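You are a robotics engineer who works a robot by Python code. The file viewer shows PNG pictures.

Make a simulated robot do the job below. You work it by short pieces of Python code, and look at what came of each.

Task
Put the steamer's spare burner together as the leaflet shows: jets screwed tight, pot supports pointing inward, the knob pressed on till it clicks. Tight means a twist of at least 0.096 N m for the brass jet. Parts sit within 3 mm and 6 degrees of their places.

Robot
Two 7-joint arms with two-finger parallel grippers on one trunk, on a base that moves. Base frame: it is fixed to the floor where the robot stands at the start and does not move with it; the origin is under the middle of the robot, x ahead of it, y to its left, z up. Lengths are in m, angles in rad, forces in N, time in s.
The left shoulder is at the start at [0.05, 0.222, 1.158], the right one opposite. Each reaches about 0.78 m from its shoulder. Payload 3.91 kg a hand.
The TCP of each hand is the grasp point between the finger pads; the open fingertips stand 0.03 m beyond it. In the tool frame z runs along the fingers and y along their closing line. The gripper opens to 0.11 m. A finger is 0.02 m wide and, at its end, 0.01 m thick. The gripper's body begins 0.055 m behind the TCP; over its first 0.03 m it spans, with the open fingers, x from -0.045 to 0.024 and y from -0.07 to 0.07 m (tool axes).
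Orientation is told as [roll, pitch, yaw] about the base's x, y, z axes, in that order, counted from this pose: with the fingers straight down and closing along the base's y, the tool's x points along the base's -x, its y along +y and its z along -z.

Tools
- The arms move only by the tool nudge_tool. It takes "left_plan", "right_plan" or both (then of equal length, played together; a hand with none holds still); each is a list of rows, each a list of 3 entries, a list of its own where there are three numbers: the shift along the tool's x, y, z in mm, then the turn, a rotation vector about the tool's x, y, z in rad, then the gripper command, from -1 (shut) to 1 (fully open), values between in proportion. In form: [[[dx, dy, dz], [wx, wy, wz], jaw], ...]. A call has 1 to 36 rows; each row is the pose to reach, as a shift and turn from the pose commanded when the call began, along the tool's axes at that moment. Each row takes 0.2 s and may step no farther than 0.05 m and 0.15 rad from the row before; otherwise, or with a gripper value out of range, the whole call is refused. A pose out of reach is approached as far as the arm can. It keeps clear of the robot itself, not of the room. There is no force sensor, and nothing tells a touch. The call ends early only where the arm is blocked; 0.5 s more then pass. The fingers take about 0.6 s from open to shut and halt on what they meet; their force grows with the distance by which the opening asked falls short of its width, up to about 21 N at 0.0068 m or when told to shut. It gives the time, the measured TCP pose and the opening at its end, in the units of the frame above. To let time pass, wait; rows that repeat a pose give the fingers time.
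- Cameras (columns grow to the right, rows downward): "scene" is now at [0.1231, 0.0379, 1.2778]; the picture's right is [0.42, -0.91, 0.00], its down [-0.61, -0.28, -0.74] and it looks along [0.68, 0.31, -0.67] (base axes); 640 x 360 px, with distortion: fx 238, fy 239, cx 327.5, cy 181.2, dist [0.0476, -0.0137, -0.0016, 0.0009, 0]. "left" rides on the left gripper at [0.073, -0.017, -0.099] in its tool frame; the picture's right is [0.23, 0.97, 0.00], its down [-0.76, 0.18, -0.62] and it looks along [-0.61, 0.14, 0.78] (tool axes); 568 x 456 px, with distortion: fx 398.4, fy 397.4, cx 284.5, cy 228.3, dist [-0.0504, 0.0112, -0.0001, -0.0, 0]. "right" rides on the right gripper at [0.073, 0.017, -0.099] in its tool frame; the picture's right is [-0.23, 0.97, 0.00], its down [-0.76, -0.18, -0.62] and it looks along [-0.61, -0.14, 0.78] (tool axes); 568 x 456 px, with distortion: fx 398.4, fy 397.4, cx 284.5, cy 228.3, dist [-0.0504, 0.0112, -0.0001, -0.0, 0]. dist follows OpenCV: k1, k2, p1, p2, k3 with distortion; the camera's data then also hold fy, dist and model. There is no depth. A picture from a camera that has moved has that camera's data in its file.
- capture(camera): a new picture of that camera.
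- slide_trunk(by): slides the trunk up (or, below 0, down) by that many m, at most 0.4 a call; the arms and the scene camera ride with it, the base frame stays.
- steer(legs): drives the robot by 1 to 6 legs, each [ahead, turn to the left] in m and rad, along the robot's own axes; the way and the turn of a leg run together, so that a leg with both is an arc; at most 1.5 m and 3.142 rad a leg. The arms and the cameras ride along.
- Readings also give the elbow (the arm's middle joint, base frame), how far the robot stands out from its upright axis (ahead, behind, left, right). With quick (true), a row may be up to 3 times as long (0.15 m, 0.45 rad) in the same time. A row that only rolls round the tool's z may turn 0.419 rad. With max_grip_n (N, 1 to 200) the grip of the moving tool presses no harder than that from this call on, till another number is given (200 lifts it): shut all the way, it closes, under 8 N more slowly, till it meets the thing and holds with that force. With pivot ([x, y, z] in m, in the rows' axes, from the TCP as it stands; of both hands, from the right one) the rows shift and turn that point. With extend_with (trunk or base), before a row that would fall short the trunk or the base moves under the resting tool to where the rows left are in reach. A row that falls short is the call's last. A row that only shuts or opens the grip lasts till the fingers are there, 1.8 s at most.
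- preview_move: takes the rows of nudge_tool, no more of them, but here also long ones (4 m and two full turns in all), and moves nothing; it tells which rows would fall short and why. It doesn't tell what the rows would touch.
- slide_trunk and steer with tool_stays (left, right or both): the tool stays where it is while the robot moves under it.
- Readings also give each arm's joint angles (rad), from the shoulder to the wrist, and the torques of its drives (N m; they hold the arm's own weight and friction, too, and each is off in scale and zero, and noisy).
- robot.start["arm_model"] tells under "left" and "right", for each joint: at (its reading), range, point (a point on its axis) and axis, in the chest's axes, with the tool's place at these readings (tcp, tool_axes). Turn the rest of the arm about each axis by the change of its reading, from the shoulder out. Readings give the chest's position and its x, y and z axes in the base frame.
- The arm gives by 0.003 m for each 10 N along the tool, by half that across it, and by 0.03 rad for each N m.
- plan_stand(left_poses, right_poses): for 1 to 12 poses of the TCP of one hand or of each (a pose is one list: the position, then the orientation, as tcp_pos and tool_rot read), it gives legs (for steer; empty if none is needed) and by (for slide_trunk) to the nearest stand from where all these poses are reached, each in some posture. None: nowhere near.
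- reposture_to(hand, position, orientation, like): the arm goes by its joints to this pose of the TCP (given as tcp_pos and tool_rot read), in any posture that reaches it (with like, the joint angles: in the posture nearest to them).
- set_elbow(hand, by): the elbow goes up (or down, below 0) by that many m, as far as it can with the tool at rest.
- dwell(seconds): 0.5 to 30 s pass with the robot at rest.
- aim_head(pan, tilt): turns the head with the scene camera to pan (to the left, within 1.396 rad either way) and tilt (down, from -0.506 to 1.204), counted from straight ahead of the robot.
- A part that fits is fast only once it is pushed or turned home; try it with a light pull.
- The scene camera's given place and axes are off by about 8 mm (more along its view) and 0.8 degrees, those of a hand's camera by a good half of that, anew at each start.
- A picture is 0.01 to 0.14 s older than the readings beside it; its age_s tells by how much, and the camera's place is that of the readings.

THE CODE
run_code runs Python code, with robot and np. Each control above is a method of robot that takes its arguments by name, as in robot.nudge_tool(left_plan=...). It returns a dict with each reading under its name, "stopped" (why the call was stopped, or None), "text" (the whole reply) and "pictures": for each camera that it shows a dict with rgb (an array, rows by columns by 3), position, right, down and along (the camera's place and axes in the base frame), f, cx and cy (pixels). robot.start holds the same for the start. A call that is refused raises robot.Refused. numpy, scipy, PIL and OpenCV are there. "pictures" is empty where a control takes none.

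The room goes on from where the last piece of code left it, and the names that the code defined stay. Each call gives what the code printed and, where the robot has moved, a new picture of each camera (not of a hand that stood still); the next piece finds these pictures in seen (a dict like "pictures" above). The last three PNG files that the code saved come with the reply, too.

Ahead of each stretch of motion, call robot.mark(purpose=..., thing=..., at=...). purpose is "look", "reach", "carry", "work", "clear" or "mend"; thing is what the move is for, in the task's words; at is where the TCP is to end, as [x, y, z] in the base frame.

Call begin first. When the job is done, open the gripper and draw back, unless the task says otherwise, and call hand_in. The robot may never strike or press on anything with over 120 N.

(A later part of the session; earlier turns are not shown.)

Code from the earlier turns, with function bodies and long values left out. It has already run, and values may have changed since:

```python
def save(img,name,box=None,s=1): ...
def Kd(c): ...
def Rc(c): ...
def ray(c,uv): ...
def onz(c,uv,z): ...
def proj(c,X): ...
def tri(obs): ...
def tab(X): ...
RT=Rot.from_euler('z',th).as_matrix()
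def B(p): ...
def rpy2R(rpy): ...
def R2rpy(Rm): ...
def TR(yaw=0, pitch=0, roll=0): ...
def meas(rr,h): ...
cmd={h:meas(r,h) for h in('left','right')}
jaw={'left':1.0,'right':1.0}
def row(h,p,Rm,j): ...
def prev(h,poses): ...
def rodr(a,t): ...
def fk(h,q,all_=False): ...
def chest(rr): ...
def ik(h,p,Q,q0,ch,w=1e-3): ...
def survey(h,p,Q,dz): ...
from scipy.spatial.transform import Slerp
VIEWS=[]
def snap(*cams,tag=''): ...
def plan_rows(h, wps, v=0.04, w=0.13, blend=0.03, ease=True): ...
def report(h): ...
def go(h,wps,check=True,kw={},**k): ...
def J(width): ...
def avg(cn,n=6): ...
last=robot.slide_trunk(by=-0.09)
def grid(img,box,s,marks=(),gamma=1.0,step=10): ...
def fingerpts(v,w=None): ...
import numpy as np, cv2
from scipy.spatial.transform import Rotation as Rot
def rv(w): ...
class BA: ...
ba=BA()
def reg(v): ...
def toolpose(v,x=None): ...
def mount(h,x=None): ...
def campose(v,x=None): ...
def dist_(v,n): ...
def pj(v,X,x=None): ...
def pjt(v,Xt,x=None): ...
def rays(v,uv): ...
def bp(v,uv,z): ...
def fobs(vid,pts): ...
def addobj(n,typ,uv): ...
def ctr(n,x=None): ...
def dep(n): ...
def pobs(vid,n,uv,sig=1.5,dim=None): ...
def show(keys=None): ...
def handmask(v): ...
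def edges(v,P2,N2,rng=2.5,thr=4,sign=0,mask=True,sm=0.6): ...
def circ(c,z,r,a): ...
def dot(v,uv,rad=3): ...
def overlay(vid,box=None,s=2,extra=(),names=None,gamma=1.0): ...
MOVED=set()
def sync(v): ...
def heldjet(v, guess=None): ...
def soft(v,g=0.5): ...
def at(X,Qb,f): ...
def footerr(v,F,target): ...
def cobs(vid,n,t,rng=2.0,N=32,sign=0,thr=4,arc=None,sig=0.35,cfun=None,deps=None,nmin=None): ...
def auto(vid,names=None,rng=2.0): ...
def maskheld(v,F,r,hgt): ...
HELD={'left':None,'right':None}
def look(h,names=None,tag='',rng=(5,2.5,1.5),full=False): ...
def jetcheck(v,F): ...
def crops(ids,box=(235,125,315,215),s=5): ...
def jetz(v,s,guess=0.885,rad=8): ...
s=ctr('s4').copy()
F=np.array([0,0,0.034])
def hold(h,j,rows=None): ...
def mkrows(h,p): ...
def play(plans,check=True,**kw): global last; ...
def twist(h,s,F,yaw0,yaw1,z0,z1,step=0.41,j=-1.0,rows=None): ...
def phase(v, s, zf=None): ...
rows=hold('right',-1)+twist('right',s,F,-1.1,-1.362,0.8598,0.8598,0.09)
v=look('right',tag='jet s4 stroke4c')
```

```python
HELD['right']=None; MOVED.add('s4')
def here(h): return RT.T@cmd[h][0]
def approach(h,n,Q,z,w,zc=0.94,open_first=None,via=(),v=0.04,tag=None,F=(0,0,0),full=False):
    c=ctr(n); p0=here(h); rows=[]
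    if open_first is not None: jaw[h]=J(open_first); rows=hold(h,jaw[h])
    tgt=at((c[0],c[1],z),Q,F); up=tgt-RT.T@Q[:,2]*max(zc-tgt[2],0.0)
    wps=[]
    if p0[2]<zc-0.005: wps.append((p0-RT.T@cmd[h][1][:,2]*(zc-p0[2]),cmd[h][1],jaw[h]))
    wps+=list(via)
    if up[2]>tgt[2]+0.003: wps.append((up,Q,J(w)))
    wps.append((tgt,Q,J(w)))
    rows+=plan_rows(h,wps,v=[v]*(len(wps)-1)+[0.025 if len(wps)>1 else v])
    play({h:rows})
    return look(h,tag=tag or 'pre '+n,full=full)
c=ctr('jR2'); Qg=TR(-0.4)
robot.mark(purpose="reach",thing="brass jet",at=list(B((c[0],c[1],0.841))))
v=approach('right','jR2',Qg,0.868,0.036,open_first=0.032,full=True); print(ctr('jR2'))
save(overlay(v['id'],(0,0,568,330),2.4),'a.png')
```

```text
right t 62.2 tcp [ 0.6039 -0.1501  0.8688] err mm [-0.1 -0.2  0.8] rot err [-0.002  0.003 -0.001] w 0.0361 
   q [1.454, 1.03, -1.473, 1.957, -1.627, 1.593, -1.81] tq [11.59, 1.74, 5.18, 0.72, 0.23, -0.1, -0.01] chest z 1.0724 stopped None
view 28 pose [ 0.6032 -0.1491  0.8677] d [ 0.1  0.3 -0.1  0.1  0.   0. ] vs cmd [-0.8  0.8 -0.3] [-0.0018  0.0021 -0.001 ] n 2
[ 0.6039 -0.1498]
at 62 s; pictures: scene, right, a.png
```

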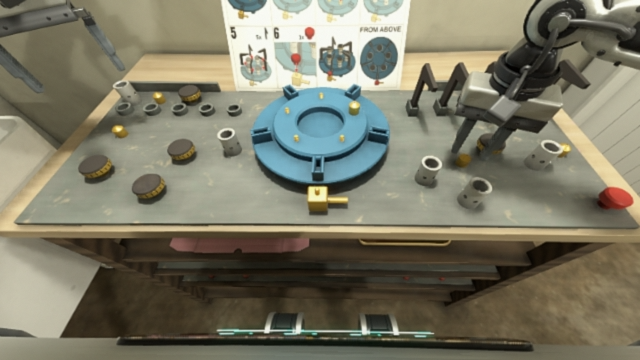

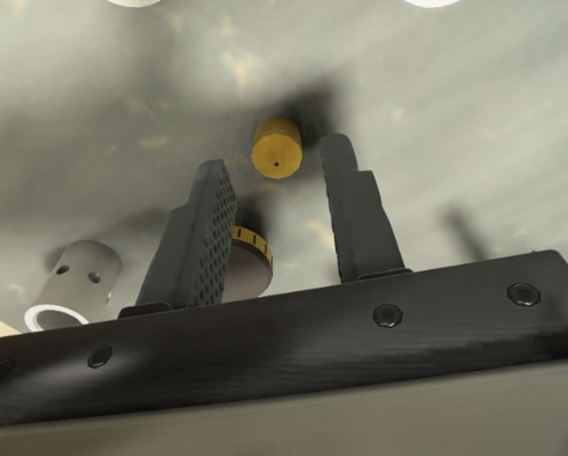

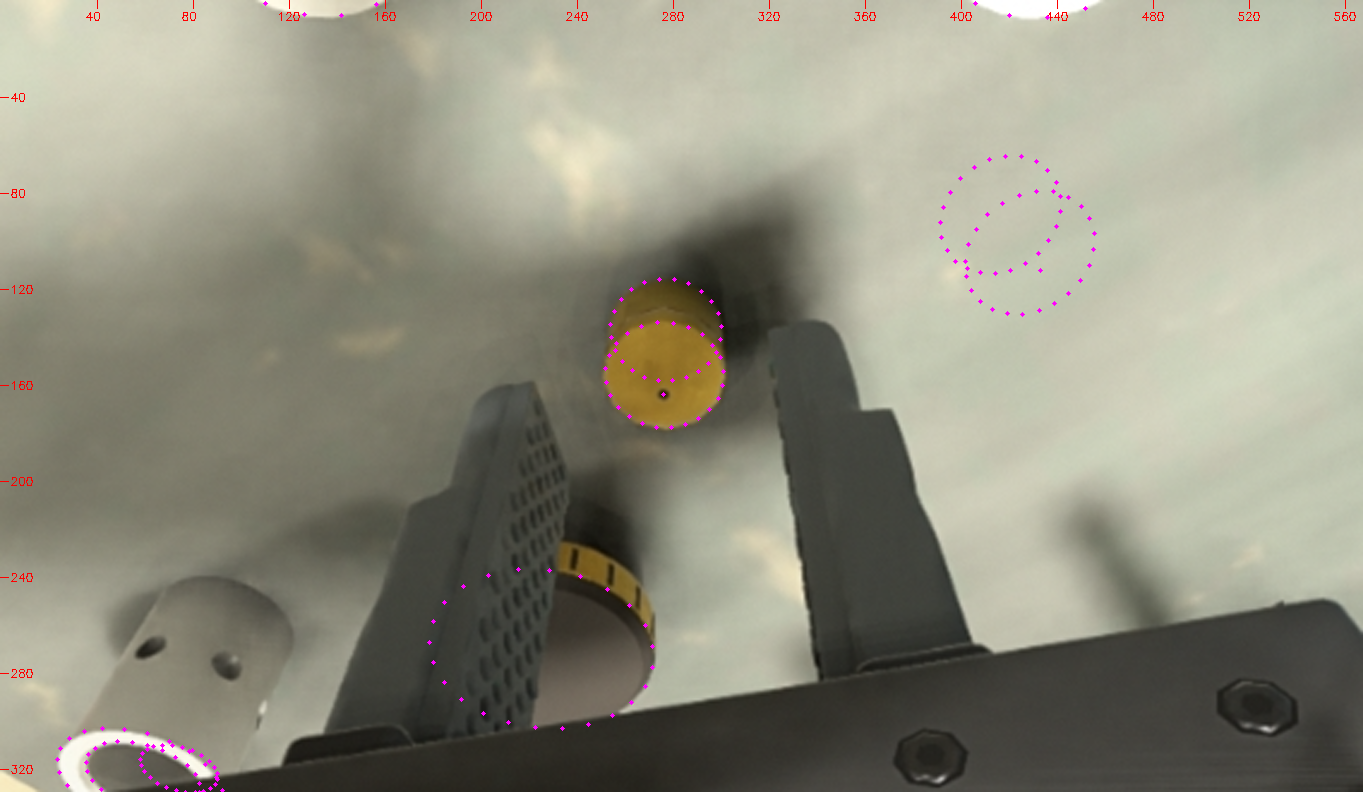

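```python
_cobs=cobs
def cobs(vid,n,t,rng=2.0,N=32,sign=0,thr=4,arc=None,sig=0.35,cfun=None,deps=None,nmin=None):
    if t in('tube_o','tube_i','cap_top') and VIEWS[vid]['cam']!='scene': N=int(N*2); nmin=nmin or 7
    return _cobs(vid,n,t,rng,N,sign,thr,arc,sig,cfun,deps,nmin)
def grip(h,v,n,Q,X,F0,w,**kw):
    # X: where the point F0 of the tool is to be
    soft(v,0.6); rows=plan_rows(h,[(at(X,Q,F0),Q,J(w))],v=0.018); rows+=hold(h,-1,rows)
    play({h:rows},**kw); MOVED.add(n)
def grip_jet(h,v,n,Q,F0=(0,0,0.034)):
    c=ctr(n).copy(); zb=ba.x['jet_b'][0]
    grip(h,v,n,Q,(c[0],c[1],zb),F0,0.031,max_grip_n=200)
    HELD[h]=(np.array(F0,float),0.013,0.022)
    v=look(h,tag='grip '+n); p,Qa=toolpose(v)
    d=dot(v,pj(v,np.r_[c,zb+.0238])[0],7); X=bp(v,d,zb+.0238); F=Qa.T@(X-[0,0,.0238]-p)
    print('foot in tool',F,'moved mm',np.round((X[:2]-c)*1000,1)); HELD[h]=(F,0.0108,0.022); v['or']=d
    return v,F
def j7yaw(h,p,target):
    # table yaw at which joint 7 reads target, the tool standing at p
    q0=np.array(last[h+'_joint angles']); q0[6]=0; q0[[0,2]]=(1.57,-1.55)
    y0=-2.0 if h=='right' else 2.0
    q,e=ik(h,B(p),TR(y0),q0,chest(last)); return y0+((q[6]-target) if h=='right' else (target-q[6]))
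def carry(h,X,Q,F,zc,via=(),v=0.04,lift_dir=None):
    p0=here(h); tgt=at(X,Q,F); Q0=cmd[h][1]
    Qm=Slerp([0,1],Rot.from_matrix(np.array([Q0,via[0][1] if via else Q])))(0.12).as_matrix()
    wps=[((p0[0],p0[1],max(zc,p0[2]+0.01)),Qm,-1)]+list(via)+[((tgt[0],tgt[1],max(zc,tgt[2]+0.012)),Q,-1),(tgt,Q,-1)]
    go(h,wps,v=[0.03]+[v]*(len(wps)-2)+[0.012],blend=0.025)
v,F=grip_jet('right',v,'jR2',Qg)
s=ctr('s2').copy(); y0=j7yaw('right',(s[0],s[1],.9),-2.8); print(y0,j7yaw('right',(s[0],s[1],.9),2.88)); Qp=TR(y0)
soft(v); robot.mark(purpose="carry",thing="brass jet",at=list(B(at((s[0],s[1],0.863),Qp,F))))
carry('right',(s[0],s[1],0.8745),Qp,F,0.945)
v=look('right',tag='hover s2',full=True); footerr(v,F,ctr('s2')); jetcheck(v,F)
save(overlay(v['id'],(0,0,568,330),2.4),'a.png')
```

```text
right t 63.5 tcp [ 0.6044 -0.15    0.8414] err mm [ 0.6 -0.1 -0.1] rot err [ 0.003 -0.002 -0.001] w 0.0198 
   q [1.44, 1.031, -1.539, 1.95, -1.663, 1.517, -1.815] tq [12.11, 0.76, 4.73, 0.18, 0.25, -0.06, 0.05] chest z 1.0706 stopped None
view 29 pose [ 0.604  -0.1496  0.8414] d [-0.5  0.2  0.2  0.2 -0.1 -1. ] vs cmd [ 0.1  0.2 -0.1] [ 0.0036 -0.0042 -0.0022] n 2
foot in tool [ 0.0002 -0.0001  0.0339] moved mm [-0.   0.3]
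1.0442715610452322 -4.635728438954768
right t 67.3 tcp [0.6134 0.1619 0.9077] err mm [-1.3 -1.  -0.7] rot err [ 0.004  0.001 -0.002] w 0.0198 
   q [1.576, 0.052, -1.487, 1.438, -1.574, 1.651, -2.789] tq [14.7, 0.62, 5.2, 0.25, 0.23, -0.14, -0.02] chest z 1.0712 stopped None
view 30 pose [0.6129 0.1618 0.908 ] d [-0.3 -0.1  0.1  0.3  0.4 -0.6] vs cmd [-1.7 -1.1 -0.4] [ 0.0045  0.0023 -0.0025] n 5
foot [0.6128 0.1617 0.8741] off mm [-1.83 -0.91] tilt [-0.0023  0.0045]
orifice px [275.3623 198.4145] shift [0.6379 0.0081]
at 67 s; pictures: scene, right, a.png
```

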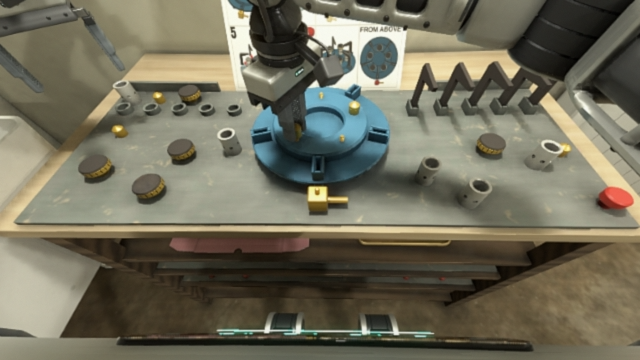

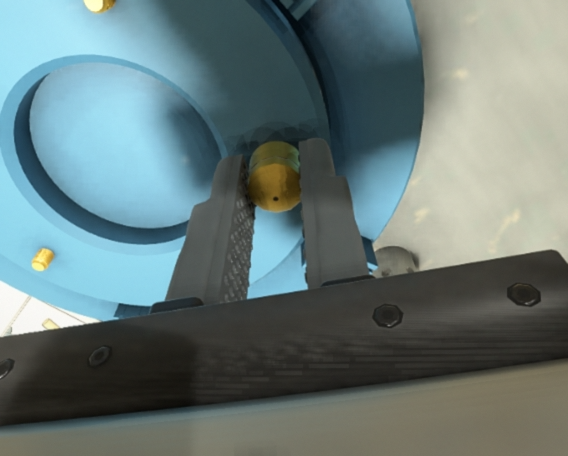

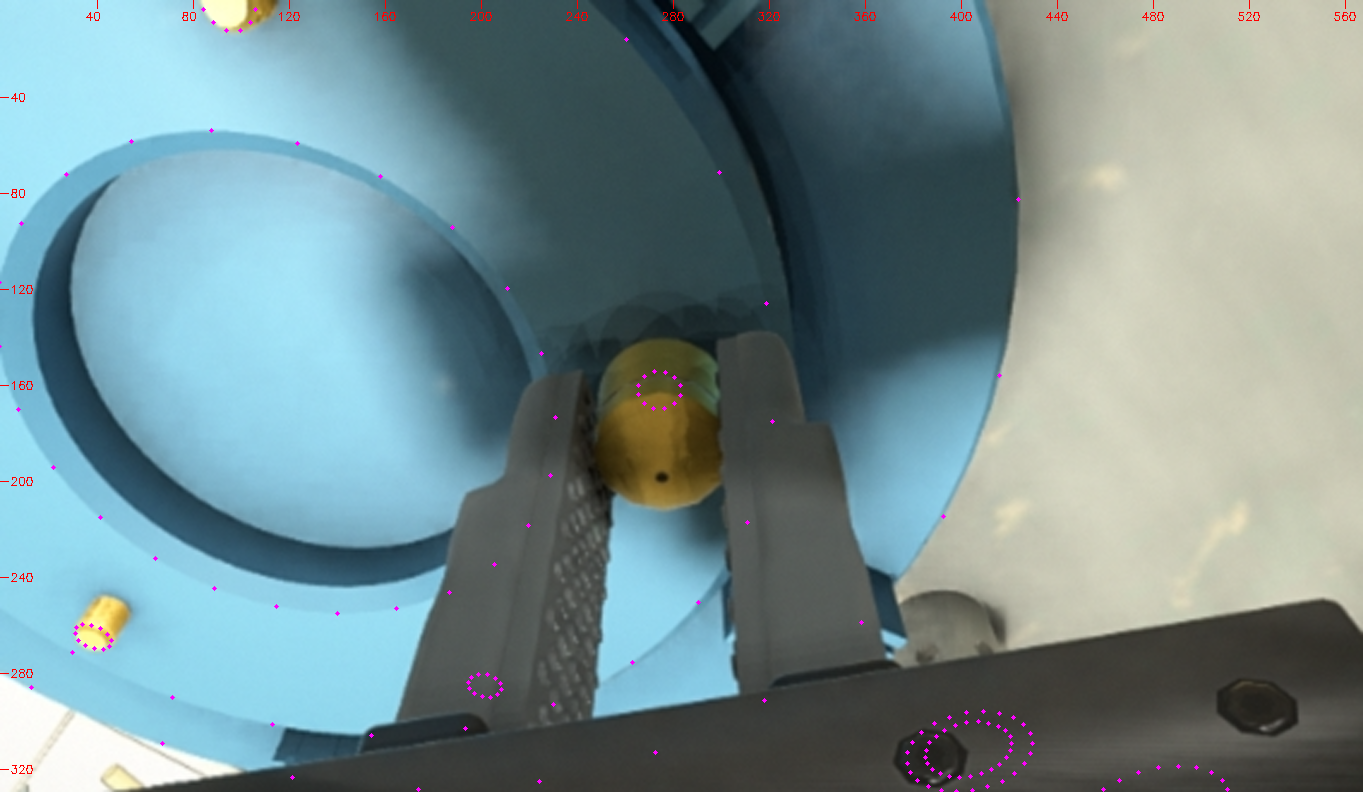

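```python
def insert(h,v,s,F,Q,z1,z2,g=0.9,step=0.004):
    soft(v,g)
    go(h,[(at((s[0],s[1],z1),Q,F),Q,-1),(at((s[0],s[1],z2),Q,F),Q,-1)],v=[0.003,step],blend=0.001,ease=False)
s=ctr('s2').copy(); MOVED.add('s2')
insert('right',v,s,F,Qp,0.8715,0.8615)
v=look('right',tag='on s2'); footerr(v,F,s); jetcheck(v,F); print(jetz(v,s))
```

```text
right t 68.4 tcp [0.6143 0.162  0.898 ] err mm [-0.4 -0.9  2.6] rot err [-0.002 -0.003  0.003] w 0.0198 
   q [1.56, 0.045, -1.504, 1.426, -1.592, 1.637, -2.803] tq [13.64, 0.1, 4.23, -0.77, -0.42, -0.54, -0.03] chest z 1.0719 stopped None
view 31 pose [0.6146 0.1628 0.8974] d [ 0.   0.2 -0.   0.2  0.4  0.1] vs cmd [ 0.  -0.1  2.1] [-0.0006 -0.0022  0.0032] n 5
foot [0.6147 0.1625 0.8636] off mm [ 0.08 -0.15] tilt [ 0.0022 -0.0006]
orifice px [275.1604 198.051 ] shift [ 0.4359 -0.3554]
(np.float64(0.86322), array([-0.02,  0.03]))
at 68 s; pictures: scene, right
```

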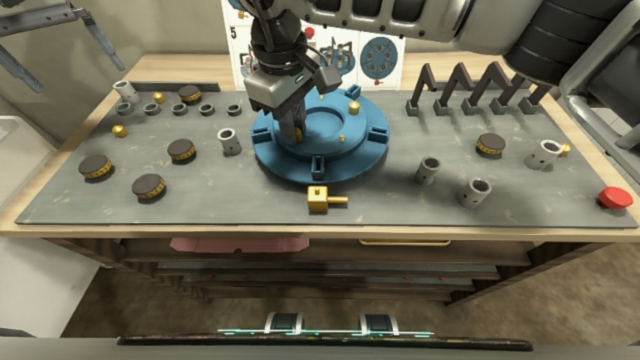

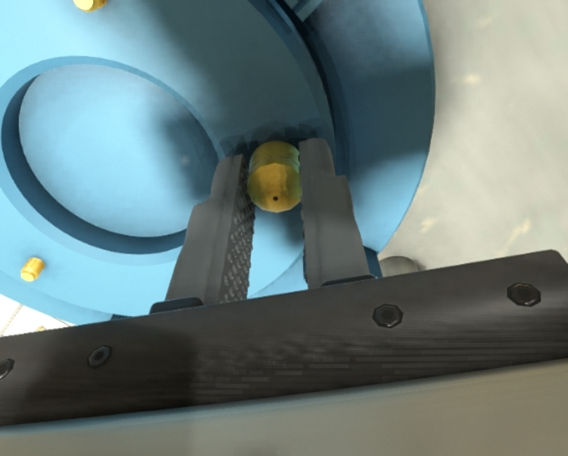

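```python
STK=10*np.pi/6; PIT=0.00125/(2*np.pi); Z0=0.8632; FC=np.array([0,0,0.034])
def stroke1(h,s,F,y0,ang=STK):
    robot.mark(purpose="work",thing="brass jet",at=list(B((s[0],s[1],0.8936))))
    play({h:twist(h,s,F,y0,y0-ang,0.8615,0.8615-ang*PIT+0.0005,0.405)})
    v=look(h,tag='stroke1'); footerr(v,F,s); z=jetz(v,s); print(z,phase(v,s)); return v,z[0]
def restroke(h,s,ya,yb,ang,done,step=0.405):
    z=Z0-done*PIT; HELD[h]=(FC,0.0108,0.022)
    rows=hold(h,J(0.031)); rows+=twist(h,s,FC,ya,yb,z,z,0.405,J(0.031),rows); rows+=hold(h,-1,rows)
    rows+=twist(h,s,FC,yb,yb-ang,z,z-ang*PIT-0.0002,step,-1,rows)
    play({h:rows}); v=look(h,tag='stroke'); footerr(v,FC,s); zz=jetz(v,s); print('turned',round(done+ang,2),'expect',round(z-ang*PIT,5),zz,phase(v,s)); return v,zz[0]
v,z=stroke1('right',s,F,y0)
assert z<0.8628
restroke('right',s,y0-STK,y0,STK,STK)
restroke('right',s,y0-STK,y0,STK,2*STK)
v,z=restroke('right',s,y0-STK,y0,18.2-3*STK,3*STK); yaw=y0-(18.2-3*STK)
```

```text
right t 71.3 tcp [0.6148 0.1628 0.8966] err mm [0.4 0.1 1.8] rot err [-0.007  0.004  0.008] w 0.0198 
   q [1.566, 0.042, -1.508, 1.421, -1.583, 1.639, 2.428] tq [13.98, -0.83, 5.61, -0.54, -0.28, -1.13, 0.08] chest z 1.0676 stopped None
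view 32 pose [0.6147 0.163  0.8963] d [ 0.6 -0.1  0.1  0.5 -0.2  1.6] vs cmd [0.3 0.2 1.5] [-0.0059  0.0046  0.0092] n 7
foot [0.6148 0.1627 0.8625] off mm [0.19 0.03] tilt [-0.0045 -0.0059]
(np.float64(0.86238), array([0.1 , 0.03])) (15.0, 0.089)
right t 78.2 tcp [0.614  0.163  0.8953] err mm [-0.6  0.4  0.4] rot err [-0.005  0.001 -0.   ] w 0.0198 
   q [1.574, 0.042, -1.517, 1.424, -1.574, 1.628, 2.438] tq [14.86, 0.96, 5.05, -0.91, -0.68, -0.41, 0.09] chest z 1.0683 stopped None
view 33 pose [0.614  0.164  0.8955] d [ 0.1  0.9  0.5 -0.7  0.5  1.7] vs cmd [-0.6  1.3  0.5] [-0.0043  0.0022  0.0009] n 7
foot [0.6139 0.1638 0.8615] off mm [-0.7   1.18] tilt [-0.0022 -0.0043]
turned 10.47 expect 0.86112 (np.float64(0.86117), array([-0.04, -0.01])) (14.3, 0.058)
right t 85.1 tcp [0.6131 0.1634 0.8948] err mm [-1.6  0.7  0.9] rot err [-0.003  0.002 -0.   ] w 0.0198 
   q [1.576, 0.044, -1.518, 1.426, -1.571, 1.628, 2.438] tq [15.78, 0.79, 5.4, -0.32, -0.26, -0.28, 0.03] chest z 1.0673 stopped None
view 34 pose [0.6141 0.1638 0.8944] d [ 0.3  0.6 -0.1 -0.2  0.5  1.4] vs cmd [-0.6  1.2  0.5] [-0.0031  0.0032  0.0019] n 7
foot [0.614  0.1637 0.8604] off mm [-0.66  1.06] tilt [-0.0032 -0.0031]
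turned 15.71 expect 0.86007 (np.float64(0.86013), array([-0.01, -0.  ])) (13.2, 0.111)
right t 90.7 tcp [0.6151 0.1607 0.8945] err mm [ 0.4 -1.9  1.1] rot err [-0.008  0.004 -0.003] w 0.0198 
   q [1.588, 0.047, -1.534, 1.426, -1.557, 1.616, -0.307] tq [15.23, -1.3, 5.77, 0.01, 0.08, -1.03, 0.05] chest z 1.0673 stopped None
view 35 pose [0.6148 0.1616 0.8943] d [ 0.3 -0.3  0.4  0.  -0.2 -0.3] vs cmd [ 0.2 -1.   0.9] [-0.0067  0.0024 -0.0028] n 5
foot [0.6148 0.1614 0.8603] off mm [ 0.12 -1.23] tilt [-0.0025 -0.0067]
turned 18.2 expect 0.85958 (np.float64(0.85949), array([-0.04,  0.01])) (13.9, 0.12)
at 91 s; pictures: scene, right
```

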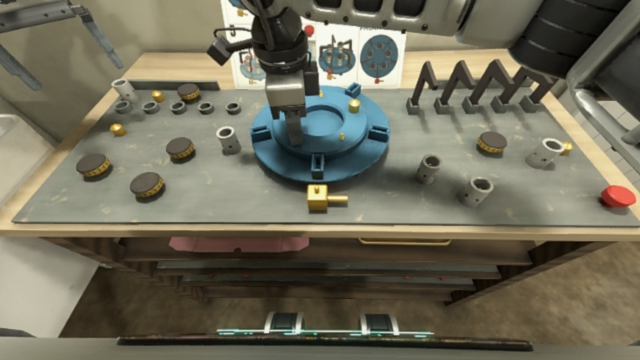

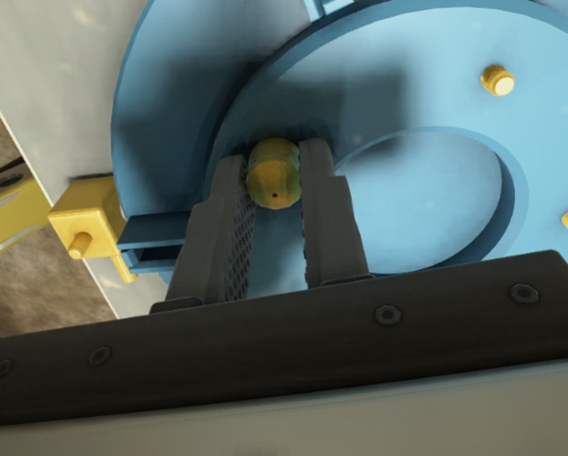

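```python
def tighten(h,s,yaw,done,steps,want=0.19):
    sg=1 if h=='right' else -1
    for d in steps:
        zc=(here(h)[2]-0.034)
        play({h:twist(h,s,FC,yaw,yaw-d,zc,zc,0.13)}); yaw-=d; done+=d
        v=look(h,tag='tighten'); tq=sg*last[h+'_joint torques'][6]
        print('>>> turned',round(done,2),'torque',tq,jetz(v,s),phase(v,s))
        if tq>=want: break
    return yaw,done,v
yaw,done,v=tighten('right',s,yaw,18.2,[0.3,0.25,0.2,0.15])
```

```text
right t 91.8 tcp [0.6147 0.1608 0.8945] err mm [ 0.1 -1.8  1.1] rot err [-0.012  0.001  0.004] w 0.0198 
   q [1.59, 0.045, -1.538, 1.426, -1.557, 1.618, -0.009] tq [14.56, -0.28, 6.32, -0.71, -0.11, -1.11, 0.12] chest z 1.0673 stopped None
view 36 pose [0.6145 0.1619 0.8942] d [-0.  -0.2 -0.6  0.5  0.1 -0.7] vs cmd [-0.1 -0.8  0.9] [-0.0121  0.0013  0.0031] n 4
>>> turned 18.5 torque 0.12 (np.float64(0.85928), array([-0.,  0.])) (13.3, 0.103)
right t 92.6 tcp [0.6143 0.1611 0.8947] err mm [-0.4 -1.5  1.3] rot err [-0.007  0.004  0.006] w 0.0198 
   q [1.59, 0.045, -1.536, 1.424, -1.553, 1.616, 0.236] tq [16.1, 0.66, 5.94, -0.75, -0.55, -1.25, 0.19] chest z 1.0673 stopped None
view 37 pose [0.6143 0.1619 0.8941] d [0.3 0.3 0.3 0.1 0.1 0.1] vs cmd [-0.3 -0.7  0.7] [-0.0085  0.0046  0.0056] n 3
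>>> turned 18.75 torque 0.19 (np.float64(0.85924), array([-0.05,  0.04])) (13.7, 0.103)
at 93 s; pictures: scene, right
```

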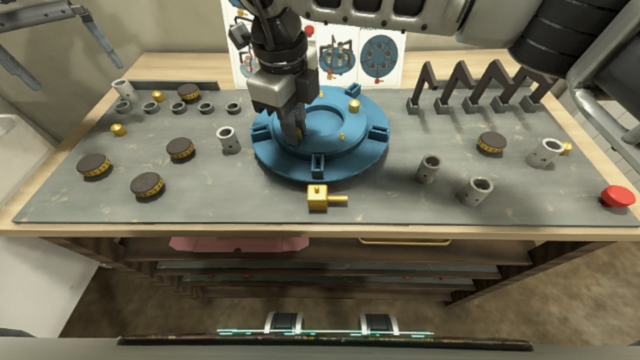

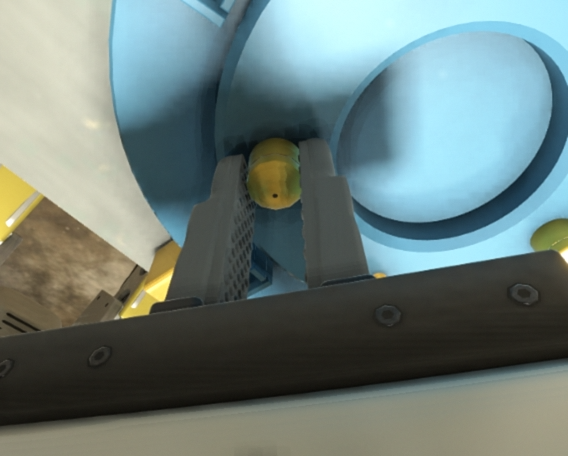

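```python
yaw,done,v=tighten('right',s,yaw,done,[0.2],0.22)
```

```text
right t 93.2 tcp [0.6146 0.1629 0.8948] err mm [-0.   0.3  1.4] rot err [-0.006  0.003  0.011] w 0.0202 
   q [1.569, 0.044, -1.517, 1.424, -1.58, 1.632, 0.433] tq [14.46, 0.74, 5.37, -0.83, -0.58, -0.73, 0.15] chest z 1.0682 stopped None
view 38 pose [0.6147 0.163  0.8942] d [ 0.3 -0.2  0.3 -0.4 -0.2  0.2] vs cmd [0.1 0.3 0.8] [-0.0073  0.0024  0.0095] n 4
>>> turned 18.95 torque 0.15 (np.float64(0.85937), array([ 0., -0.])) (25.3, 0.036)
at 93 s; pictures: scene, right
```

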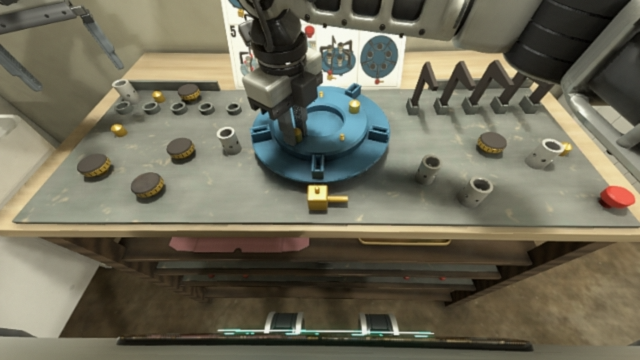

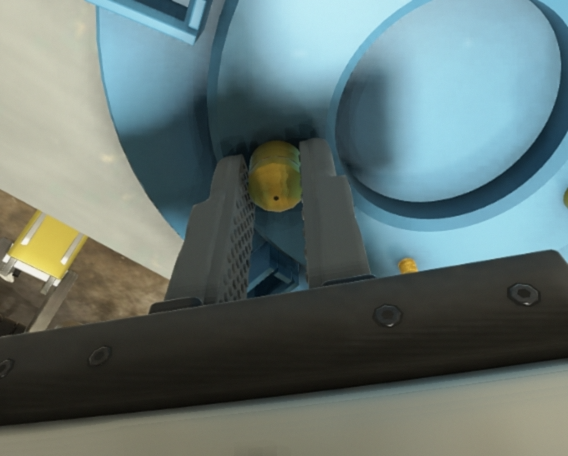

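```python
yaw,done,v=tighten('right',s,yaw,done,[0.36,0.07],0.2)
```

```text
right t 94.2 tcp [0.6148 0.1629 0.8946] err mm [0.2 0.3 1.2] rot err [-0.004  0.003  0.002] w 0.0201 
   q [1.567, 0.044, -1.513, 1.422, -1.58, 1.632, 0.798] tq [15.48, 1.74, 5.08, -0.33, -0.43, -0.28, 0.17] chest z 1.0682 stopped None
view 39 pose [0.615 0.163 0.894] d [-0.  -0.5 -0.1  0.1  0.2  0.1] vs cmd [0.4 0.4 0.6] [-0.0051  0.004   0.002 ] n 5
>>> turned 19.31 torque 0.17 (np.float64(0.85926), array([-0.04,  0.12])) (10.9, 0.122)
right t 94.9 tcp [0.6153 0.1632 0.8946] err mm [0.6 0.6 1.2] rot err [-0.004  0.003  0.012] w 0.02 
   q [1.567, 0.044, -1.515, 1.424, -1.581, 1.63, 0.859] tq [14.37, 0.82, 4.64, -0.9, -0.41, -0.2, 0.28] chest z 1.0682 stopped None
view 40 pose [0.6152 0.1631 0.8938] d [-0.2 -0.1  0.3 -0.  -0.2 -0.3] vs cmd [0.6 0.5 0.4] [-0.0048  0.0032  0.0125] n 5
>>> turned 19.38 torque 0.28 (np.float64(0.85943), array([-0.03,  0.11])) (15.7, 0.079)
at 95 s; pictures: scene, right
```

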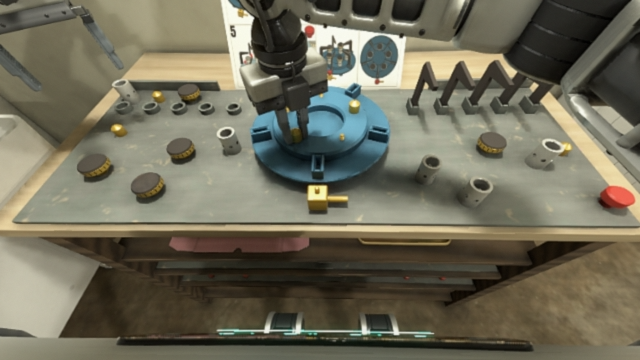

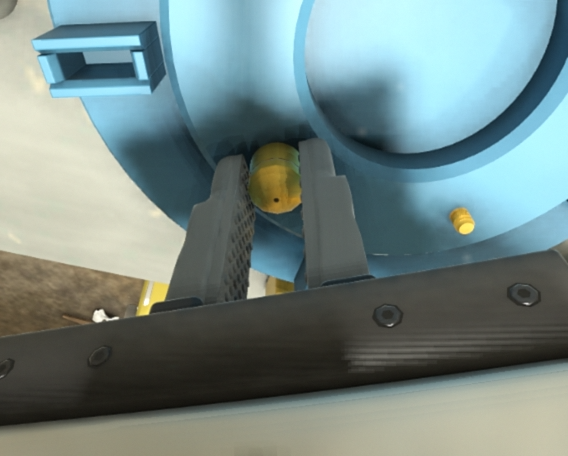

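```python
save(grid(VIEWS[4]['rgb'],(0,135,200,300),7,gamma=0.7),'a.png')
save(grid(VIEWS[4]['rgb'],(190,135,370,265),7,gamma=0.7),'b.png')
save(np.vstack([grid(VIEWS[7]['rgb'],(190,190,370,305),7,gamma=0.7)[:, :1260],grid(VIEWS[1]['rgb'],(110,215,290,320),7,gamma=0.7)]),'c.png')
```

```text
at 95 s; pictures: a.png, b.png, c.png
```

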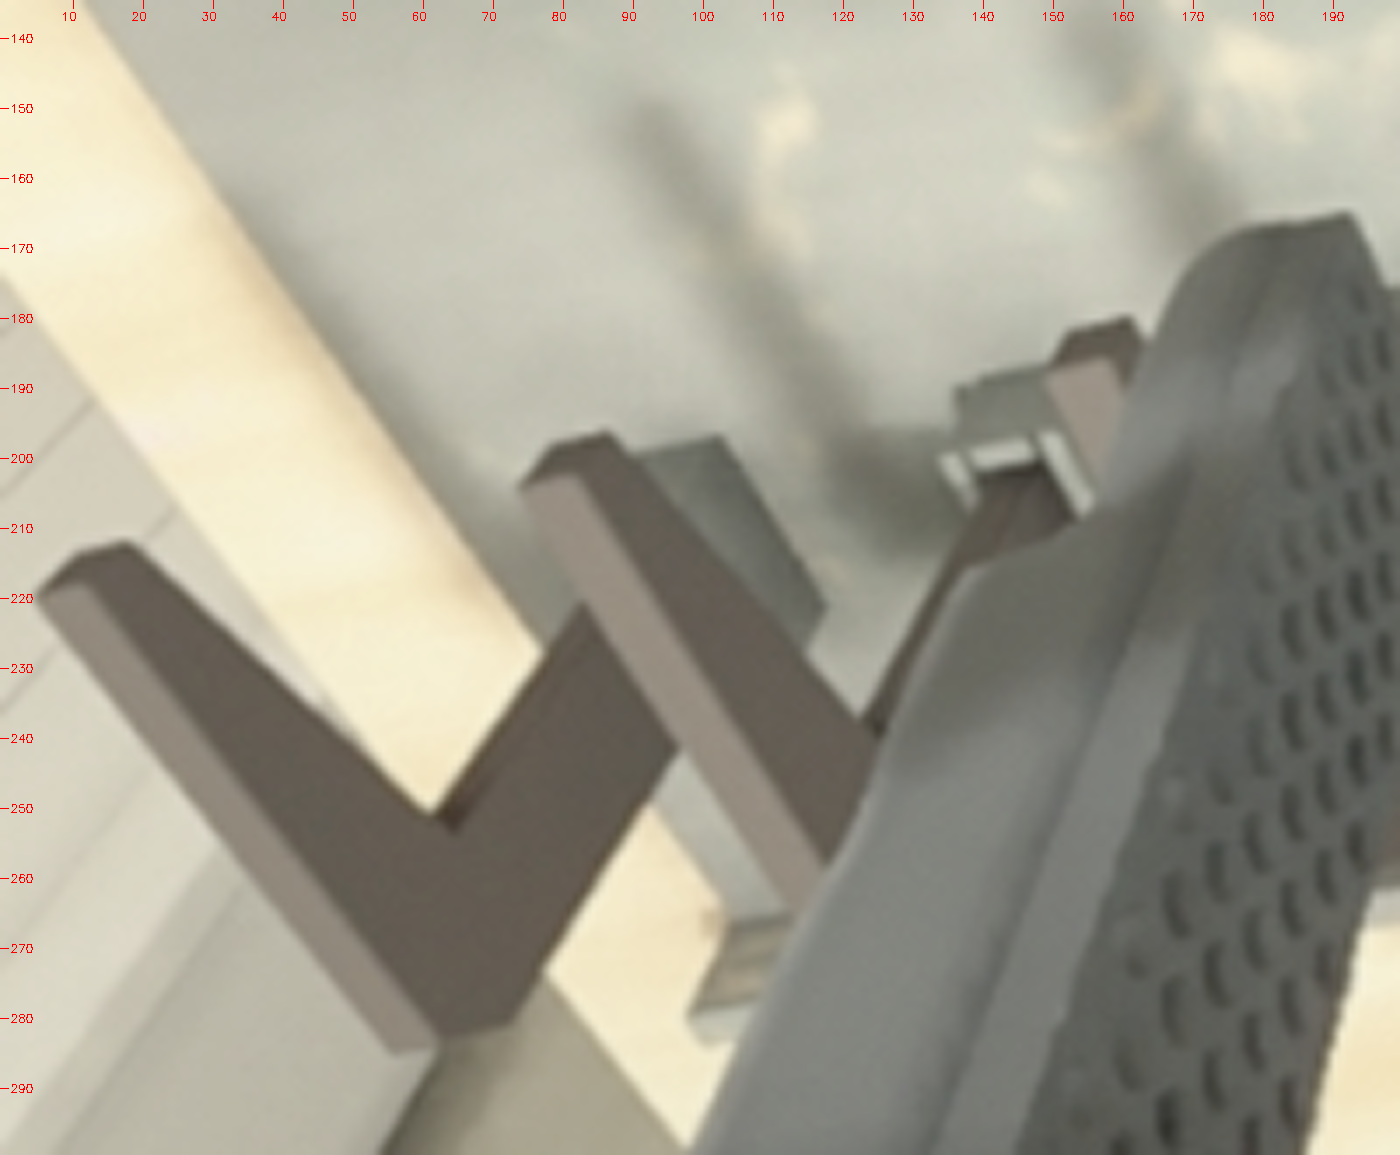

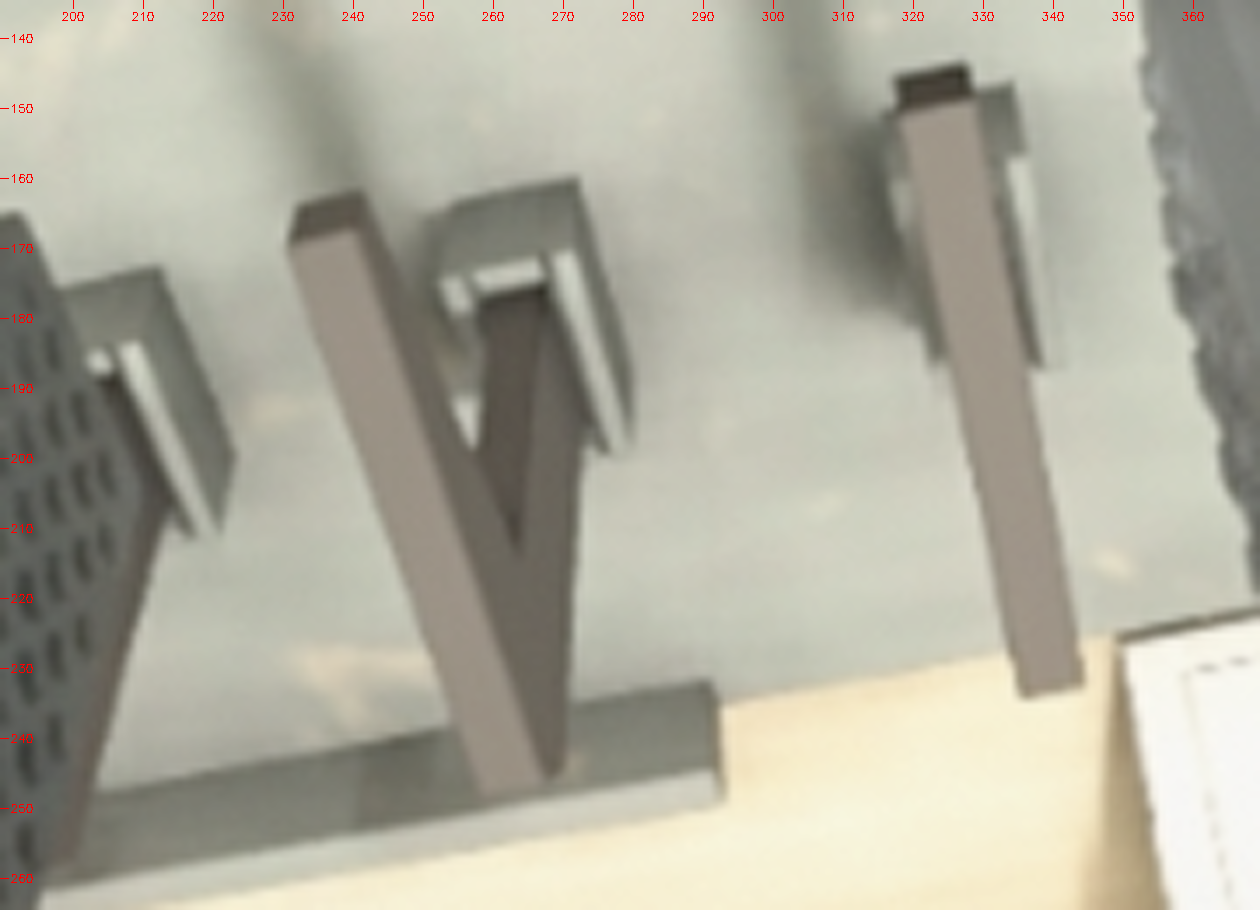

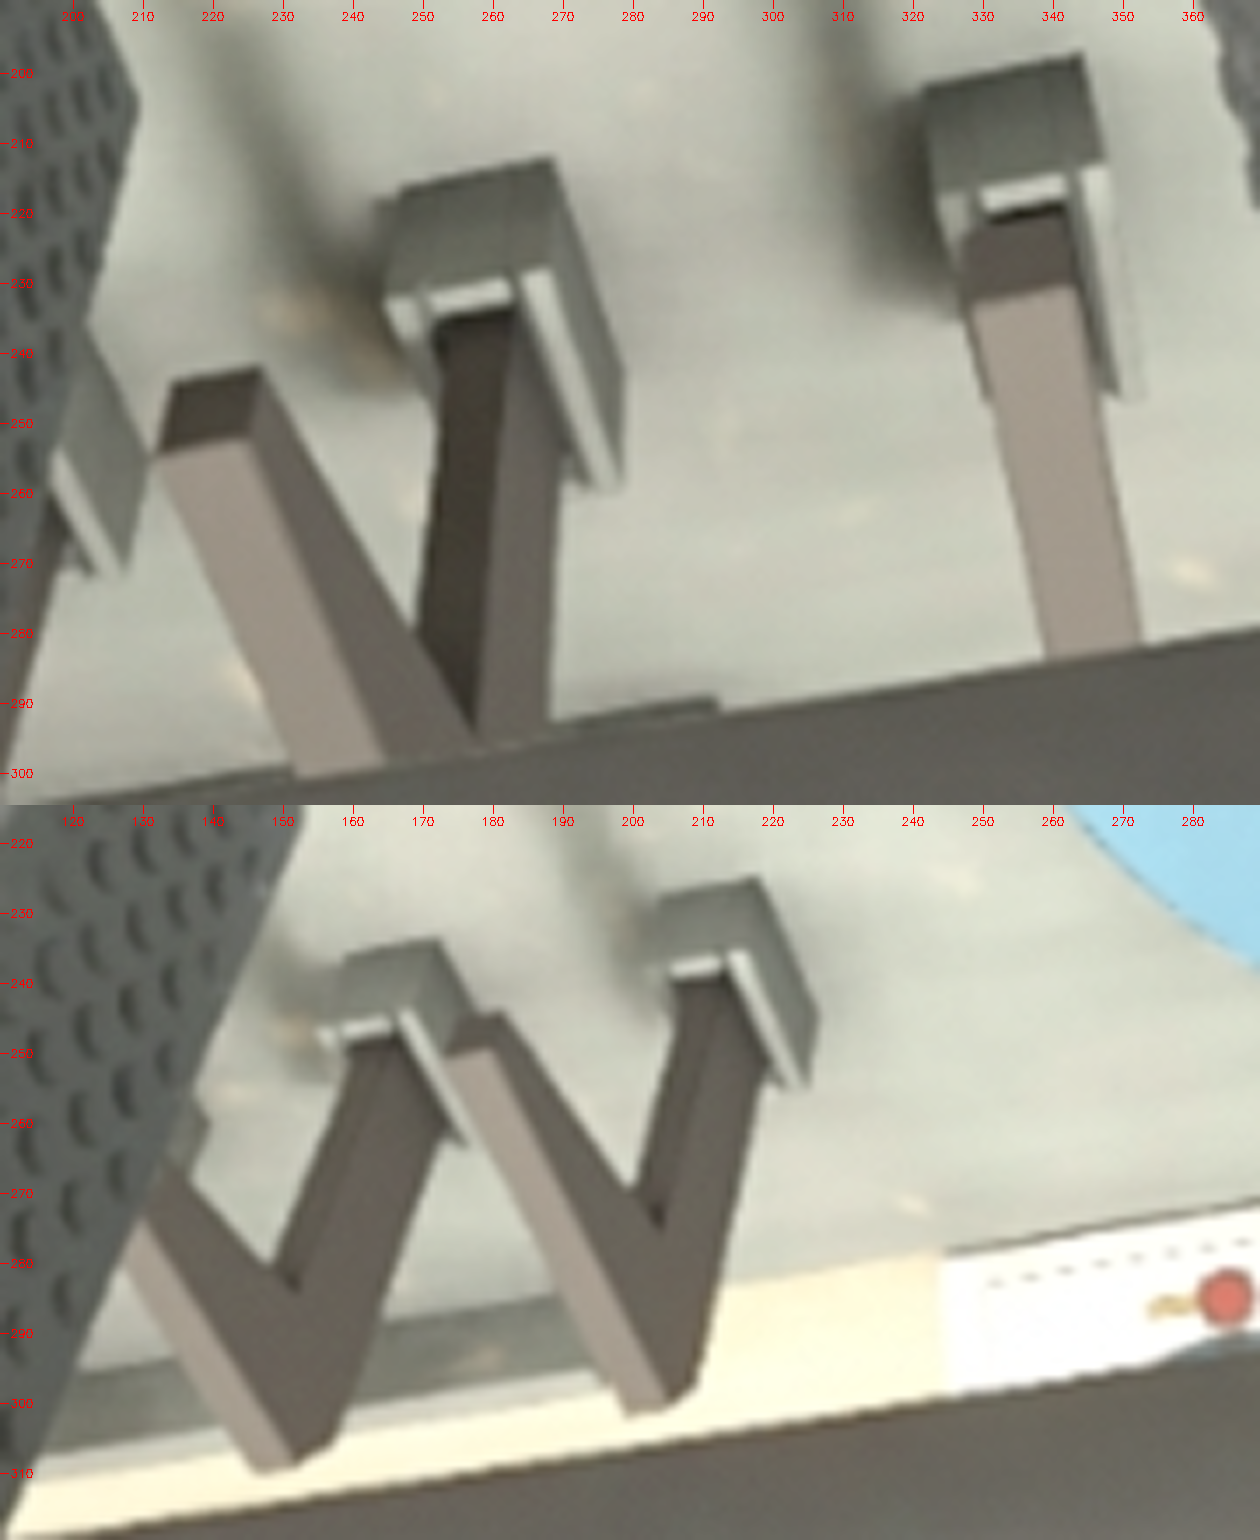

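```python
def tri2(obs):
    A=np.zeros((3,3));b=np.zeros(3);rs=[]
    for vid,uv in obs:
        v=VIEWS[vid]; o,Rr=campose(v); d=(rays(v,uv)@Rr.T)[0]; d/=np.linalg.norm(d); rs.append((o,d))
        M=np.eye(3)-np.outer(d,d);A+=M;b+=M@o
    X=np.linalg.solve(A,b); return X,[round(float(np.linalg.norm(np.cross(X-o,d)))*1000,1) for o,d in rs]
print('sup1 tip top L',tri2([(4,(328.6,148.7)),(7,(342.8,230.2)),(1,(179.8,249))]))
print('sup1 tip top R',tri2([(4,(318.2,150.6)),(7,(328.3,232.8)),(1,(173.3,250.4))]))
print('sup1 tip low L',tri2([(4,(327.6,143.4)),(1,(181,244))]))
print('sup1 heel top L',tri2([(4,(344.4,232.6)),(1,(205,301))]))
print('sup1 heel top R',tri2([(4,(335.3,234.3)),(1,(198.8,302.2))]))
print('sup2 tip top L',tri2([(4,(240.4,167.2)),(7,(224.8,252))]))
print('sup2 heel top R',tri2([(4,(258.7,248.7)),(1,(145.5,310.2))]))
print('hold1 foot',tri2([(4,(334.3,146.3)),(7,(344.3,197.2)),(1,(217.7,224.7))]))
print('hold1 top',tri2([(4,(336.8,156.8)),(7,(347.4,213)),(1,(216,235.3))]))
print('hold2 foot',tri2([(4,(272,160)),(7,(268.6,212)),(1,(172.2,233.6))]))
def onplane(vid,uv,n,d):
    v=VIEWS[vid]; o,Rr=campose(v); r_=rays(v,uv)@Rr.T; n=np.array(n,float); return o+r_*((d-o@n)/(r_@n))[:,None]
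zt=tri2([(4,(328.6,148.7)),(7,(342.8,230.2)),(1,(179.8,249))])[0][2]
print(bp(VIEWS[4],[(5,219.6),(12.3,217.6),(56,285.3),(62.5,283.5),(73.8,204),(82,202),(149,187.5),(158,185.5),(231,169.2),(240.4,167.2),(267,247.2)],zt))
vp=bp(VIEWS[4],[(12.3,217.6),(62.5,283.5)],zt)[:,1].mean()
print(onplane(4,[(12.3,217.6),(18,211.7),(64.5,253.3),(73.2,280.3),(62.5,283.5),(96.5,241)],(0,1,0),vp))
```

```text
sup1 tip top L (array([ 0.6862, -0.0797,  0.9158]), [0.1, 0.2, 0.2])
sup1 tip top R (array([ 0.6866, -0.087 ,  0.9154]), [0.2, 0.2, 0.1])
sup1 tip low L (array([ 0.6858, -0.0798,  0.9086]), [0.2, 0.2])
sup1 heel top L (array([ 0.7592, -0.0796,  0.9202]), [0.0, 0.0])
sup1 heel top R (array([ 0.7593, -0.0868,  0.9203]), [0.1, 0.1])
sup2 tip top L (array([ 0.6855, -0.1423,  0.9173]), [0.0, 0.0])
sup2 heel top R (array([ 0.7592, -0.1496,  0.9207]), [0.3, 0.3])
hold1 foot (array([ 0.7417, -0.0739,  0.8093]), [0.2, 0.1, 0.1])
hold1 top (array([ 0.7426, -0.0738,  0.8293]), [0.3, 0.3, 0.0])
hold2 foot (array([ 0.7431, -0.137 ,  0.808 ]), [0.1, 0.1, 0.1])
[[ 0.6873 -0.3394  0.9158]
 [ 0.6869 -0.3323  0.9158]
 [ 0.7642 -0.3432  0.9158]
 [ 0.7634 -0.3359  0.9158]
 [ 0.6869 -0.2764  0.9158]
 [ 0.6867 -0.2691  0.9158]
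 [ 0.6868 -0.2133  0.9158]
 [ 0.6868 -0.206   0.9158]
 [ 0.6863 -0.1497  0.9158]
 [ 0.6863 -0.1427  0.9158]
 [ 0.7636 -0.1438  0.9158]]
[[ 0.6879 -0.3341  0.9141]
 [ 0.6883 -0.3341  0.9057]
 [ 0.7469 -0.3341  0.8932]
 [ 0.7706 -0.3341  0.9055]
 [ 0.762  -0.3341  0.9176]
 [ 0.7721 -0.3341  0.847 ]]
at 95 s; pictures: none, as the robot has not moved
```

```python
HELD['right']=None
c=ctr('jR3'); print(c,j7yaw('right',(c[0],c[1],.841),-2.95))
Qg=TR(min(0,j7yaw('right',(c[0],c[1],.841),-2.95)))
robot.mark(purpose="reach",thing="brass jet",at=list(B((c[0],c[1],0.841))))
v=approach('right','jR3',Qg,0.882,0.034,open_first=0.032,via=[((0.62,-0.05,0.95),TR(-1.1),J(0.034))],zc=0.94,full=True); print(ctr('jR3'))
```

```text
[ 0.6287 -0.3356] 0.1146415103117957
right t 100.7 tcp [ 0.6337 -0.3371  0.8831] err mm [ 5.  -1.5  1.1] rot err [-0.001 -0.005  0.001] w 0.0335 
   q [1.41, 1.272, -1.361, 1.573, -1.62, 1.623, -2.845] tq [10.88, 2.51, 5.44, 0.49, 0.12, -0.11, 0.06] chest z 1.0705 stopped None
view 41 pose [ 0.6327 -0.3368  0.8823] d [ 0.  -0.2  0.  -0.1 -0.1  0.2] vs cmd [ 4.  -1.1  0.3] [-0.0009 -0.0047  0.0019] n 4
[ 0.6287 -0.3356]
at 101 s; pictures: scene, right
```

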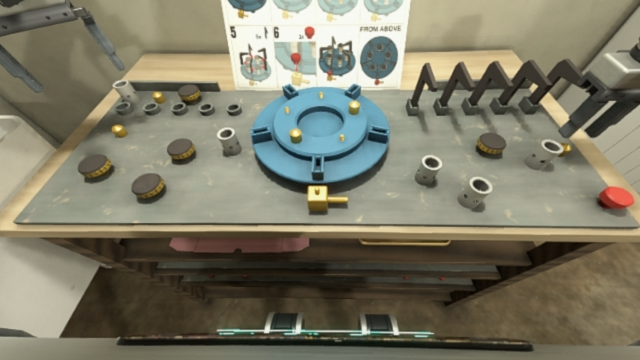

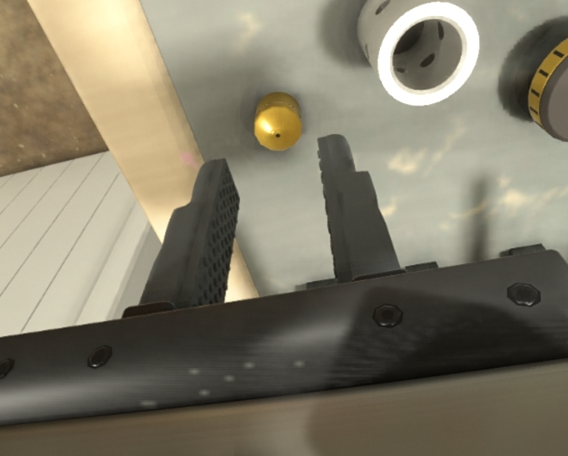

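```python
soft(v,0.7)
v,F=grip_jet('right',v,'jR3',Qg) if False else (None,None)
v=VIEWS[41]
def grip(h,v,n,Q,X,F0,w,**kw):
    rows=plan_rows(h,[(at(X,Q,F0),Q,J(w))],v=0.018); rows+=hold(h,-1,rows)
    play({h:rows},**kw); MOVED.add(n)
soft(v,0.5)
v,F=grip_jet('right',v,'jR3',Qg)
assert 0.019<last['right_gripper_width']<0.021
s=ctr('s3').copy(); y0=j7yaw('right',(s[0],s[1],.9),-2.7); print(y0); Qp=TR(y0)
soft(v); robot.mark(purpose="carry",thing="brass jet",at=list(B(at((s[0],s[1],0.863),Qp,F))))
p0=here('right'); tgt=at((s[0],s[1],0.8745),Qp,F)
go('right',[((p0[0]-0.003,p0[1],0.95),TR(0),-1),((tgt[0],tgt[1],0.945),Qp,-1),(tgt,Qp,-1)],v=[0.03,0.04,0.012],blend=0.025)
v=look('right',tag='hover s3',full=True); footerr(v,F,ctr('s3')); jetcheck(v,F)
```

```text
right t 102.4 tcp [ 0.6259 -0.3342  0.8417] err mm [-2.8  1.4  0.3] rot err [-0.002  0.003  0.002] w 0.0202 
   q [1.33, 1.281, -1.391, 1.588, -1.642, 1.524, -2.834] tq [10.04, 3.21, 5.28, 0.59, 0.16, -0.17, 0.03] chest z 1.0705 stopped None
view 42 pose [ 0.6271 -0.3352  0.8425] d [ 0.2 -0.8  0.8  0.2  0.   0. ] vs cmd [-1.6  0.4  1.1] [-0.001   0.0023  0.0021] n 2
foot in tool [-0.0016 -0.      0.0351] moved mm [-0.1  0.3]
0.9138774601776047
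right t 106.5 tcp [0.6145 0.0823 0.9097] err mm [0.7 3.2 0.1] rot err [-0.001  0.006 -0.005] w 0.0202 
   q [1.529, 0.304, -1.419, 1.662, -1.595, 1.714, -2.693] tq [14.75, 0.74, 5.56, 0.64, 0.1, -0.16, 0.03] chest z 1.0678 stopped None
view 43 pose [0.6136 0.0819 0.9086] d [-0.5 -0.5 -0.5 -0.3 -0.1 -0.6] vs cmd [-0.2  2.9 -1.1] [ 0.0005  0.0055 -0.0053] n 3
foot [0.6145 0.0832 0.8734] off mm [-0.4   2.88] tilt [-0.0055  0.0005]
orifice px [276.4372 200.3207] shift [ 0.1126 -0.2418]
at 106 s; pictures: scene, right
```

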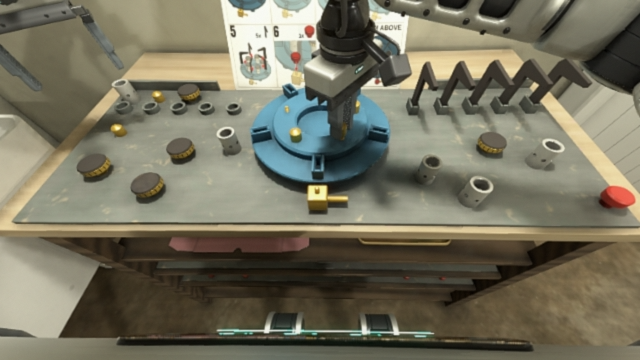

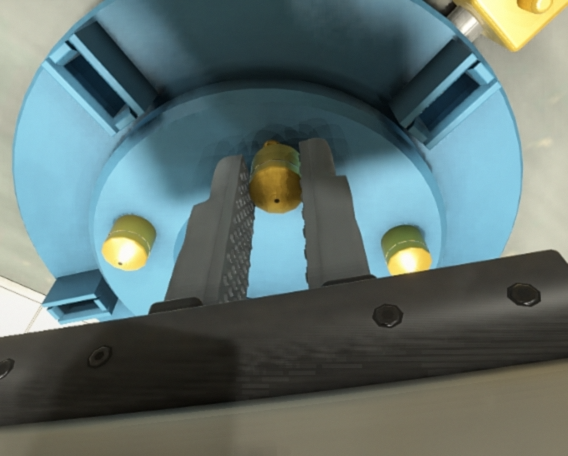

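```python
ba.par('fj_or',[0.8594+.0238,0],np.array([.001,.001])); ba.par('fj_rim',[0.8594+.0172,.0102],np.array([.001,.0002])); ba.par('fj_b',[0.8595,.0103],np.array([.001,.0002]))
ON={'s4':'jet','s2':'jet'}
_auto=auto
def auto(vid,names=None,rng=2.0):
    _auto(vid,names,rng); v=VIEWS[vid]; o,Rr=campose(v)
    if v['cam']=='scene': return
    for n,t in ON.items():
        if names is not None and n not in names: continue
        if t=='jet':
            X=np.r_[ctr(n),ba.x['fj_or'][0]]
            if (X-o)@Rr[:,2]<0.6*np.linalg.norm(X-o): continue
            p=pj(v,X)[0]; d=dot(v,p,int(max(3,rng)))
            if d is not None and not v['mask'][int(p[1]),int(p[0])]: pobs(vid,n,d,0.3,'fj_or')
            cobs(vid,n,'fj_rim',rng,arc=(1.7,4.6),N=16,sig=.6); cobs(vid,n,'fj_b',rng,arc=(-1.3,1.3),N=16,sig=.6)
for i in (30,31,35,36,37,38): auto(i,['s4'])
auto(43); ba.solve(); auto(43); ba.solve()
print([k for k in ba.blocks if k[1]==43]); footerr(v,F,ctr('s3')); show(['fj_or','fj_rim','fj_b','v43','m_right'])
save(overlay(43,(0,0,568,330),2.4,extra=[tuple(p) for n in ON for p in pj(v,circ(ctr(n),*ba.x['fj_rim'],np.linspace(0,6.28,16)))]),'a.png')
```

```text
[('p', 43, 's4'), ('c', 43, 's3', 'stud_b'), ('c', 43, 'body', 'b_o'), ('c', 43, 'body', 'b_p'), ('c', 43, 's4', 'fj_rim'), ('c', 43, 's4', 'fj_b'), ('c', 43, 's2', 'fj_b')]
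foot [0.6145 0.0832 0.8735] off mm [-0.37  2.87] tilt [-0.0053  0.0001]
fj_or [0.883 0.   ] +- [0.0004 0.001 ]
fj_rim [0.8768 0.0102] +- [0.0004 0.0002]
fj_b [0.8599 0.0104] +- [0.0004 0.0002]
v43 [-0.0005 -0.0005 -0.0004 -0.0006 -0.0003  0.    ] +- [0.0002 0.0002 0.0002 0.0011 0.0011 0.0009]
m_right [ 0.0024  0.0037 -0.0051 -0.      0.0018  0.0013] +- [0.0001 0.0001 0.0003 0.0006 0.0006 0.0006]
at 106 s; pictures: a.png
```

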